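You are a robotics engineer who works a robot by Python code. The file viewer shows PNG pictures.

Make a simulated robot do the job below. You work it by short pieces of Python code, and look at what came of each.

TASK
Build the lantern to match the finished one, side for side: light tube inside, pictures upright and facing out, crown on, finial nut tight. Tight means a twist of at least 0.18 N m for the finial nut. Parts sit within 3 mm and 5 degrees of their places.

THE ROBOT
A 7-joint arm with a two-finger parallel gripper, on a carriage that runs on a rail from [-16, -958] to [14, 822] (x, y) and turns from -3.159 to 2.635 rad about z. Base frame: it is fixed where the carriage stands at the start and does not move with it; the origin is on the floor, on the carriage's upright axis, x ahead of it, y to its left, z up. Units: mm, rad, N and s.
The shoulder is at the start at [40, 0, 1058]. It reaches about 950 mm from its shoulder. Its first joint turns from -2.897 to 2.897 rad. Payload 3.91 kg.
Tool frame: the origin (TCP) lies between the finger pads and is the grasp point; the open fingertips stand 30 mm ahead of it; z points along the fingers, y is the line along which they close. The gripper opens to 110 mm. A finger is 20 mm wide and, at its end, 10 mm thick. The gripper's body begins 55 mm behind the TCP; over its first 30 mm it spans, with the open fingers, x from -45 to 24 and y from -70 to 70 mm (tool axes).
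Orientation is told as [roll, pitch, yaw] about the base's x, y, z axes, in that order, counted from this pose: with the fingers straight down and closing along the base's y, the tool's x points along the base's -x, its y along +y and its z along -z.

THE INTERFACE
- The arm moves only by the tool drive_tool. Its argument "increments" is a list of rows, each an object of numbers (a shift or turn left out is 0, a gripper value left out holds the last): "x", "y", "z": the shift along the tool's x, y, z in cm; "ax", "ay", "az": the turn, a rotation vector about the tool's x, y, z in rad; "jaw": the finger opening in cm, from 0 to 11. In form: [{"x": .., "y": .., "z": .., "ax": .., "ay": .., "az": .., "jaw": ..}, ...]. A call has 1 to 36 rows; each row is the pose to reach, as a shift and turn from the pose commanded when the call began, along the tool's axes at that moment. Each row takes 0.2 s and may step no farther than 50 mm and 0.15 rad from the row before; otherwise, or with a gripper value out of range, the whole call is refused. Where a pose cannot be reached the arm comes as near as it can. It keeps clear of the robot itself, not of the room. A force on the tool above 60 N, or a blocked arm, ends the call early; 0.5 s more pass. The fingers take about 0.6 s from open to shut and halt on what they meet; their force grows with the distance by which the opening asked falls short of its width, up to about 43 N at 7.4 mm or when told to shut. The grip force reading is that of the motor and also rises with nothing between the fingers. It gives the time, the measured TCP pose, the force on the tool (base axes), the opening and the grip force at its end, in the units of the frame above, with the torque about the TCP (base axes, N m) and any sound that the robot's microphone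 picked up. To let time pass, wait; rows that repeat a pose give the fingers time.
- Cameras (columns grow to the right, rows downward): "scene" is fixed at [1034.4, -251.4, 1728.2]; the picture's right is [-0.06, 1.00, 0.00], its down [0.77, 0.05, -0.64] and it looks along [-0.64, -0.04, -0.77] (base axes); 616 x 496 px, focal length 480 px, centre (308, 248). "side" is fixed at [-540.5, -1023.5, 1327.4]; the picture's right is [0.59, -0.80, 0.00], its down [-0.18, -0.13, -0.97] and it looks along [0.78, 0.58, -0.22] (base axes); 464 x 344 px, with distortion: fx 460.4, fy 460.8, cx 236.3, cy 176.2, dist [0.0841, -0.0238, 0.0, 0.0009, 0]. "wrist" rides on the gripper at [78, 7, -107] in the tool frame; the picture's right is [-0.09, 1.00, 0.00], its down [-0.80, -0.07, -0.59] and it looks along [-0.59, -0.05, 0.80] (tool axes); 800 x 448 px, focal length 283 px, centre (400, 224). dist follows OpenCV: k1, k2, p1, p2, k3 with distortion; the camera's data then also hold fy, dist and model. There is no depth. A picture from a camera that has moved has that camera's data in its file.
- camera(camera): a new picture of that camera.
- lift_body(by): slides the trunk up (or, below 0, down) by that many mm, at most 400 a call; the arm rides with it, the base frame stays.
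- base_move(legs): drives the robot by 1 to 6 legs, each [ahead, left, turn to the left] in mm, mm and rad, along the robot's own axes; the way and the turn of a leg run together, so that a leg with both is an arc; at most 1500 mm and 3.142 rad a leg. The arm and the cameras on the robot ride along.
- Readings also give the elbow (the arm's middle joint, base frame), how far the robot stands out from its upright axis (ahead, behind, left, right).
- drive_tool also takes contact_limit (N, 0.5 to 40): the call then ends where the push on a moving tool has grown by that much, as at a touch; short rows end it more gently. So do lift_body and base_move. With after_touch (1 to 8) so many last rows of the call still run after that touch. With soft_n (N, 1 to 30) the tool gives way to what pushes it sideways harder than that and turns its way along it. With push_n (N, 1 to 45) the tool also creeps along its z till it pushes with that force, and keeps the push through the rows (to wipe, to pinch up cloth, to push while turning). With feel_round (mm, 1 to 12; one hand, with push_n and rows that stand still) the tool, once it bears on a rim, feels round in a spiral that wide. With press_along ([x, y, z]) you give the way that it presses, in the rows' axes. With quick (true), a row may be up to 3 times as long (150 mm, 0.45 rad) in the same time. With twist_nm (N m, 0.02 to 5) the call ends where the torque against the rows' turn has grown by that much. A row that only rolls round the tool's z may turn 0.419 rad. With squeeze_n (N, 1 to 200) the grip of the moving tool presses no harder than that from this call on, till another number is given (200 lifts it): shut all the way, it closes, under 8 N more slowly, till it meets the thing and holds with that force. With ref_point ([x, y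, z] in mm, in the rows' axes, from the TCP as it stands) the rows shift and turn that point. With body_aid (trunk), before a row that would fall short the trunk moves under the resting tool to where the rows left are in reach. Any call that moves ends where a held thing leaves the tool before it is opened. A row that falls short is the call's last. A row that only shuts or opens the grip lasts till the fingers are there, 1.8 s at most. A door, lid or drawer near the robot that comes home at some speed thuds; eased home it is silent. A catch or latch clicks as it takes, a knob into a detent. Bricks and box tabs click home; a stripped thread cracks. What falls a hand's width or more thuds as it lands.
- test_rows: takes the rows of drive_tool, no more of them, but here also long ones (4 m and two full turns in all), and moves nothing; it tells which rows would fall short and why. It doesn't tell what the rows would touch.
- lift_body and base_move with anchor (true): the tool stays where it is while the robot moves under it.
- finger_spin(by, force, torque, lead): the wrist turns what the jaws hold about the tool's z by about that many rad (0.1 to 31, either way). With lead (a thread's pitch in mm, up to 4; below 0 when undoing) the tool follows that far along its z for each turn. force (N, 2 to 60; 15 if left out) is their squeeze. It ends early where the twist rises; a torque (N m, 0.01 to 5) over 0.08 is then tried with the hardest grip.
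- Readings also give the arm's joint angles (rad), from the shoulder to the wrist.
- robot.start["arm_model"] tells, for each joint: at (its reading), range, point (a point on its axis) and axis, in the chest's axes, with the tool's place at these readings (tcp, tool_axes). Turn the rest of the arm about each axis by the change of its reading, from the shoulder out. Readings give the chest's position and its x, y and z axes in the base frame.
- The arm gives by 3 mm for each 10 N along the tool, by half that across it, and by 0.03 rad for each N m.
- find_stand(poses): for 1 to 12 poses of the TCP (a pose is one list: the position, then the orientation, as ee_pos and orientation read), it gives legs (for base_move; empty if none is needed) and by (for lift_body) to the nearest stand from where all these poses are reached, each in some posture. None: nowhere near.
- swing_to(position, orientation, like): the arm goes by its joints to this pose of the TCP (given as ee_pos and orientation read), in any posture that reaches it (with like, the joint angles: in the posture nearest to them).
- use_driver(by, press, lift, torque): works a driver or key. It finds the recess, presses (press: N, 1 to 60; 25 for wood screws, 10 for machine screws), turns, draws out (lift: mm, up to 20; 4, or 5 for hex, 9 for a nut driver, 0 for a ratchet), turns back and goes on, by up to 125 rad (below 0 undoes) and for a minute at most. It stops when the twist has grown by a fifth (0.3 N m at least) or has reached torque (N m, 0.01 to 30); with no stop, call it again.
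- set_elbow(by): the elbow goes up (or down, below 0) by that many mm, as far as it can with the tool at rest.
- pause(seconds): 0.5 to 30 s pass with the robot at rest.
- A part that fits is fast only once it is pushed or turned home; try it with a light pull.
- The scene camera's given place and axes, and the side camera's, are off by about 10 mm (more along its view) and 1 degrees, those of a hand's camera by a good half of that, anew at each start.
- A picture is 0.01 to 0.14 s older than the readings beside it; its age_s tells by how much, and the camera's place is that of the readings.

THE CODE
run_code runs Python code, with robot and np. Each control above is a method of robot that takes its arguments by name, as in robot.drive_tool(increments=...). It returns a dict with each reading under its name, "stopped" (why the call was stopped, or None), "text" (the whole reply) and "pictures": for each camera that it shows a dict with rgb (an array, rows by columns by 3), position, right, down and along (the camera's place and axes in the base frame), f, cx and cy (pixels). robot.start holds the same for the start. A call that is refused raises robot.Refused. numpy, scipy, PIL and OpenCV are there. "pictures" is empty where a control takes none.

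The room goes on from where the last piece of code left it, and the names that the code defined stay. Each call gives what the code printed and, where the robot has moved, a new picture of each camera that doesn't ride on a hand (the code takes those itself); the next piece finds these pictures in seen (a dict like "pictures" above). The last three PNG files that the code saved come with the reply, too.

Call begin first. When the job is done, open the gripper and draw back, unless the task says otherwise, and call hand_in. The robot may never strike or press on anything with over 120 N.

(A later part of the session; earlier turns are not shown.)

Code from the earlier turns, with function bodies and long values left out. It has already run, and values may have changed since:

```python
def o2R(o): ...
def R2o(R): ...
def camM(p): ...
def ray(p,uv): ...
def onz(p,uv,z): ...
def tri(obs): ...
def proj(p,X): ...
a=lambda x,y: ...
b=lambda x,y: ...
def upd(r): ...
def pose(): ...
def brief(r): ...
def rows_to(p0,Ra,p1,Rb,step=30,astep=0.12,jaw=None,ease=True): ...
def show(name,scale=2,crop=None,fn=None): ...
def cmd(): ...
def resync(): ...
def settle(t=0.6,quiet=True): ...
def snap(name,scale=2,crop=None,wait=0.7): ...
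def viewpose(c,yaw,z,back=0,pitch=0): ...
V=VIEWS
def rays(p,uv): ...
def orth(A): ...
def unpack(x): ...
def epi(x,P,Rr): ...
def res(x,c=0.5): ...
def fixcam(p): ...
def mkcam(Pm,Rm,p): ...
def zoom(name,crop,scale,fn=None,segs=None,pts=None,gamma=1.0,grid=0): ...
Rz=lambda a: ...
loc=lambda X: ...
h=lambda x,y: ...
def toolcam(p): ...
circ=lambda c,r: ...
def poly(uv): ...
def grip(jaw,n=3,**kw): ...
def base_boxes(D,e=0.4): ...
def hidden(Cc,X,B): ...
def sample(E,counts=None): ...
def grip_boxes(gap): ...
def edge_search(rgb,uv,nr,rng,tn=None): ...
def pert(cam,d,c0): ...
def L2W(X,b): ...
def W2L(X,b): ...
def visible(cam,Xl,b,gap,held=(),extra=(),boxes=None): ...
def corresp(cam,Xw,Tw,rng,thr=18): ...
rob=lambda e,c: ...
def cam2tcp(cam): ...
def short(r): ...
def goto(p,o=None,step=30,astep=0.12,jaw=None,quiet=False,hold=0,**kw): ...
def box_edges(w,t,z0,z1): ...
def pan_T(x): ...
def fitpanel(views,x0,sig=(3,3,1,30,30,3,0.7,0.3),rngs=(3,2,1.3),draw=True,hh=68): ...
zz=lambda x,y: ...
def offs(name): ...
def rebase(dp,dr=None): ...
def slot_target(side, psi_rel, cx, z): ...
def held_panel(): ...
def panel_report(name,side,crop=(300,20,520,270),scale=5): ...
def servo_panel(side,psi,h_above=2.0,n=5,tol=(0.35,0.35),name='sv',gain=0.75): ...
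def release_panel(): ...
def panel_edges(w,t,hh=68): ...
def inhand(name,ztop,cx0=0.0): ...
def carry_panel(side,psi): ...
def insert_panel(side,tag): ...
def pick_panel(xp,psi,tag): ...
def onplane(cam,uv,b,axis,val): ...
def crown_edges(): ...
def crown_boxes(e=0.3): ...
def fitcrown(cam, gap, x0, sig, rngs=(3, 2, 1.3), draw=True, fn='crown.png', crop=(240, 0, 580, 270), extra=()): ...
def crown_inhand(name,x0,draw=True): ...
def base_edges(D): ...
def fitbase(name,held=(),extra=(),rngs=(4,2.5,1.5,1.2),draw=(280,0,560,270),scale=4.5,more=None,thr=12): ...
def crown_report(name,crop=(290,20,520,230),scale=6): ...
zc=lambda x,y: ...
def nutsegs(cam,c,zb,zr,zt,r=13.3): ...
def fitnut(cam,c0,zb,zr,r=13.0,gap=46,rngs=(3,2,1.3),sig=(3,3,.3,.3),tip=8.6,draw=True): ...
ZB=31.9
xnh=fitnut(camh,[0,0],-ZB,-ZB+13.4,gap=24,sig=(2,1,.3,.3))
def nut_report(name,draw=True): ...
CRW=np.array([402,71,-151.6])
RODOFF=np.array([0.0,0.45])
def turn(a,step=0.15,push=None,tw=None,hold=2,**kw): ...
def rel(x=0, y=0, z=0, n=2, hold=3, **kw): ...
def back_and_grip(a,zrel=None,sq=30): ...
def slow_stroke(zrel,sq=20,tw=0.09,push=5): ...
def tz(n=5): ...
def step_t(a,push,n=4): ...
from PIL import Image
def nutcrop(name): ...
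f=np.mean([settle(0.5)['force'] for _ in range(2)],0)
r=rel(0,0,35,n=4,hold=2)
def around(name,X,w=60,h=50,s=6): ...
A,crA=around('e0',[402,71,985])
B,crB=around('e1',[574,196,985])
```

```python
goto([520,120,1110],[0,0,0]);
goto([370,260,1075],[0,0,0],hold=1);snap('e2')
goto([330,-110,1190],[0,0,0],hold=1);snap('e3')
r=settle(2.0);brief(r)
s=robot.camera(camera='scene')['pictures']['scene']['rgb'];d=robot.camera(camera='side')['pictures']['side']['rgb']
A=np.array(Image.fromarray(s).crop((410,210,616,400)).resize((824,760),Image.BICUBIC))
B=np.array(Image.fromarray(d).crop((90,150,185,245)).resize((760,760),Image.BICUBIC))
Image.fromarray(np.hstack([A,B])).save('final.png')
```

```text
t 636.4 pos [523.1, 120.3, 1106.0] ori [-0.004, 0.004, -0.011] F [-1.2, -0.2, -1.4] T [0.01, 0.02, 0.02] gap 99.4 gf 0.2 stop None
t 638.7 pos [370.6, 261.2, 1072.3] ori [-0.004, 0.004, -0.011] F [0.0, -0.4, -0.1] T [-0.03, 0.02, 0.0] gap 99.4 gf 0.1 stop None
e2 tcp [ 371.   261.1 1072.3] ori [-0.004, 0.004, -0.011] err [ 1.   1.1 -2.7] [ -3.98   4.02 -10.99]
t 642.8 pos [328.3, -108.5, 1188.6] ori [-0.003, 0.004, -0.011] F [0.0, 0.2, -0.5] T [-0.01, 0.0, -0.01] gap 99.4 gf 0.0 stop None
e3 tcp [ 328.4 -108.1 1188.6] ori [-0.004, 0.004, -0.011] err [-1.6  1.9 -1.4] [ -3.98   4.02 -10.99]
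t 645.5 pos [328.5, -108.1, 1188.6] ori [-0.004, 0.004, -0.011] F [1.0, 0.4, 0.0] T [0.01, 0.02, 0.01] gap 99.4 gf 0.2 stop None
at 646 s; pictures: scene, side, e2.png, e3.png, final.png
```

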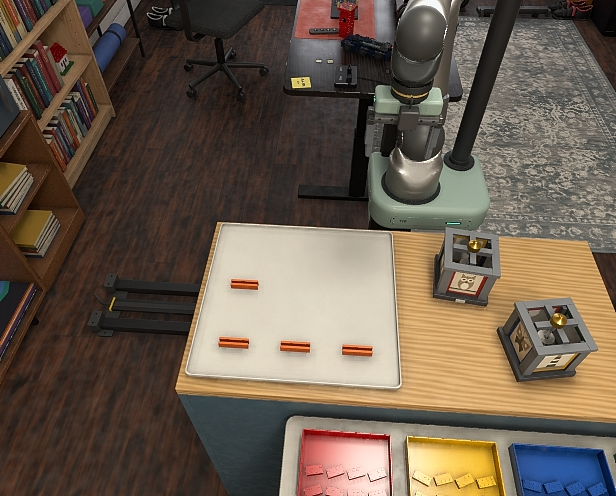

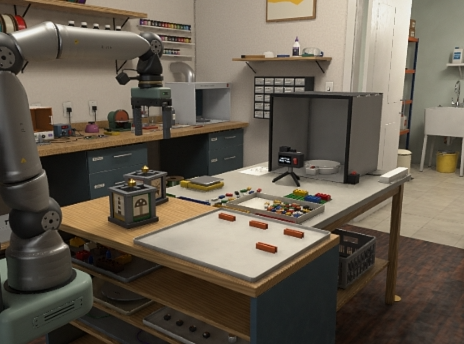

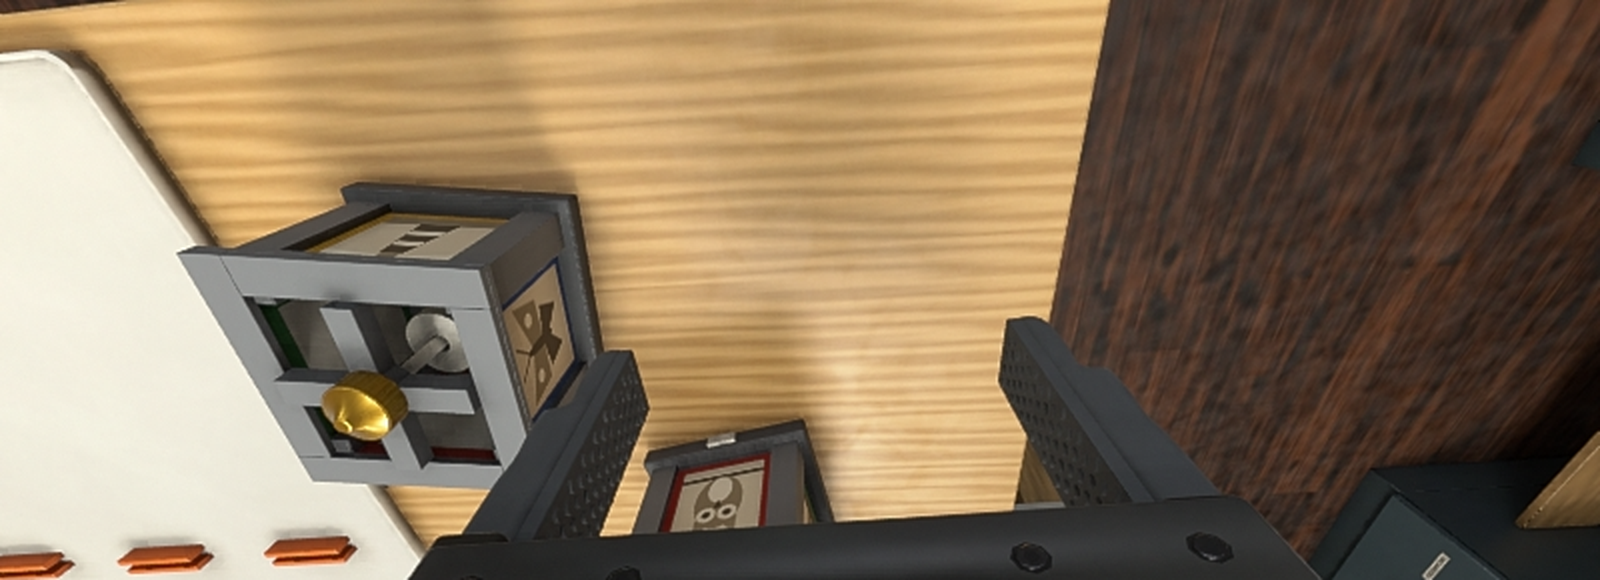

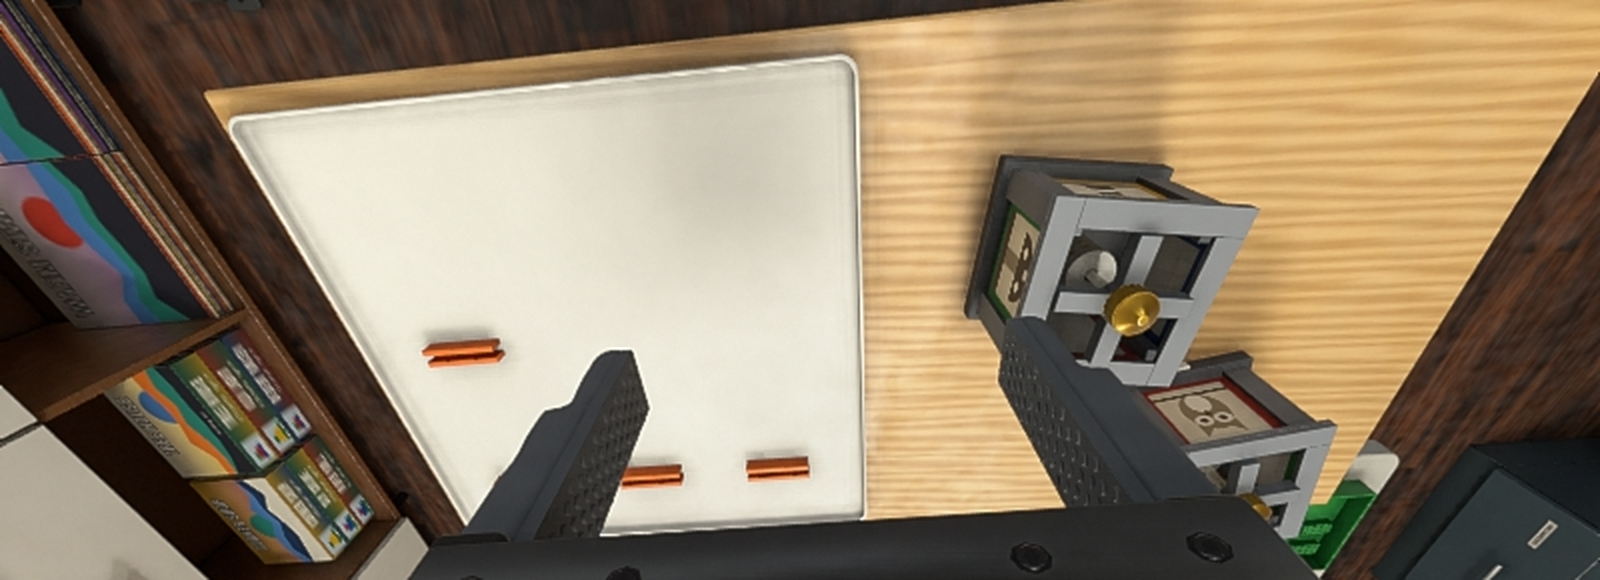

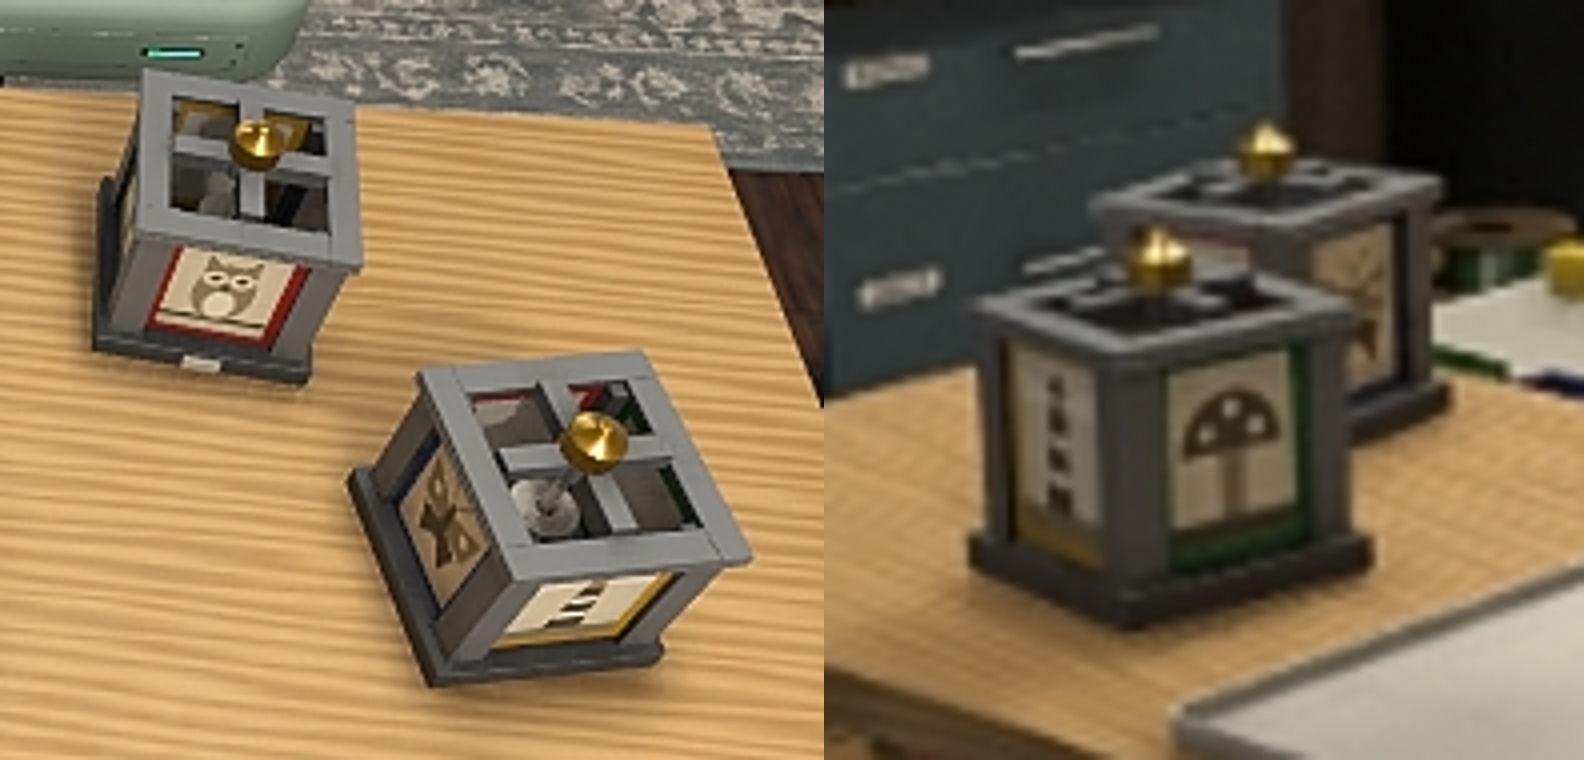

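Request:
hand_in()

```text
Handed in.
```

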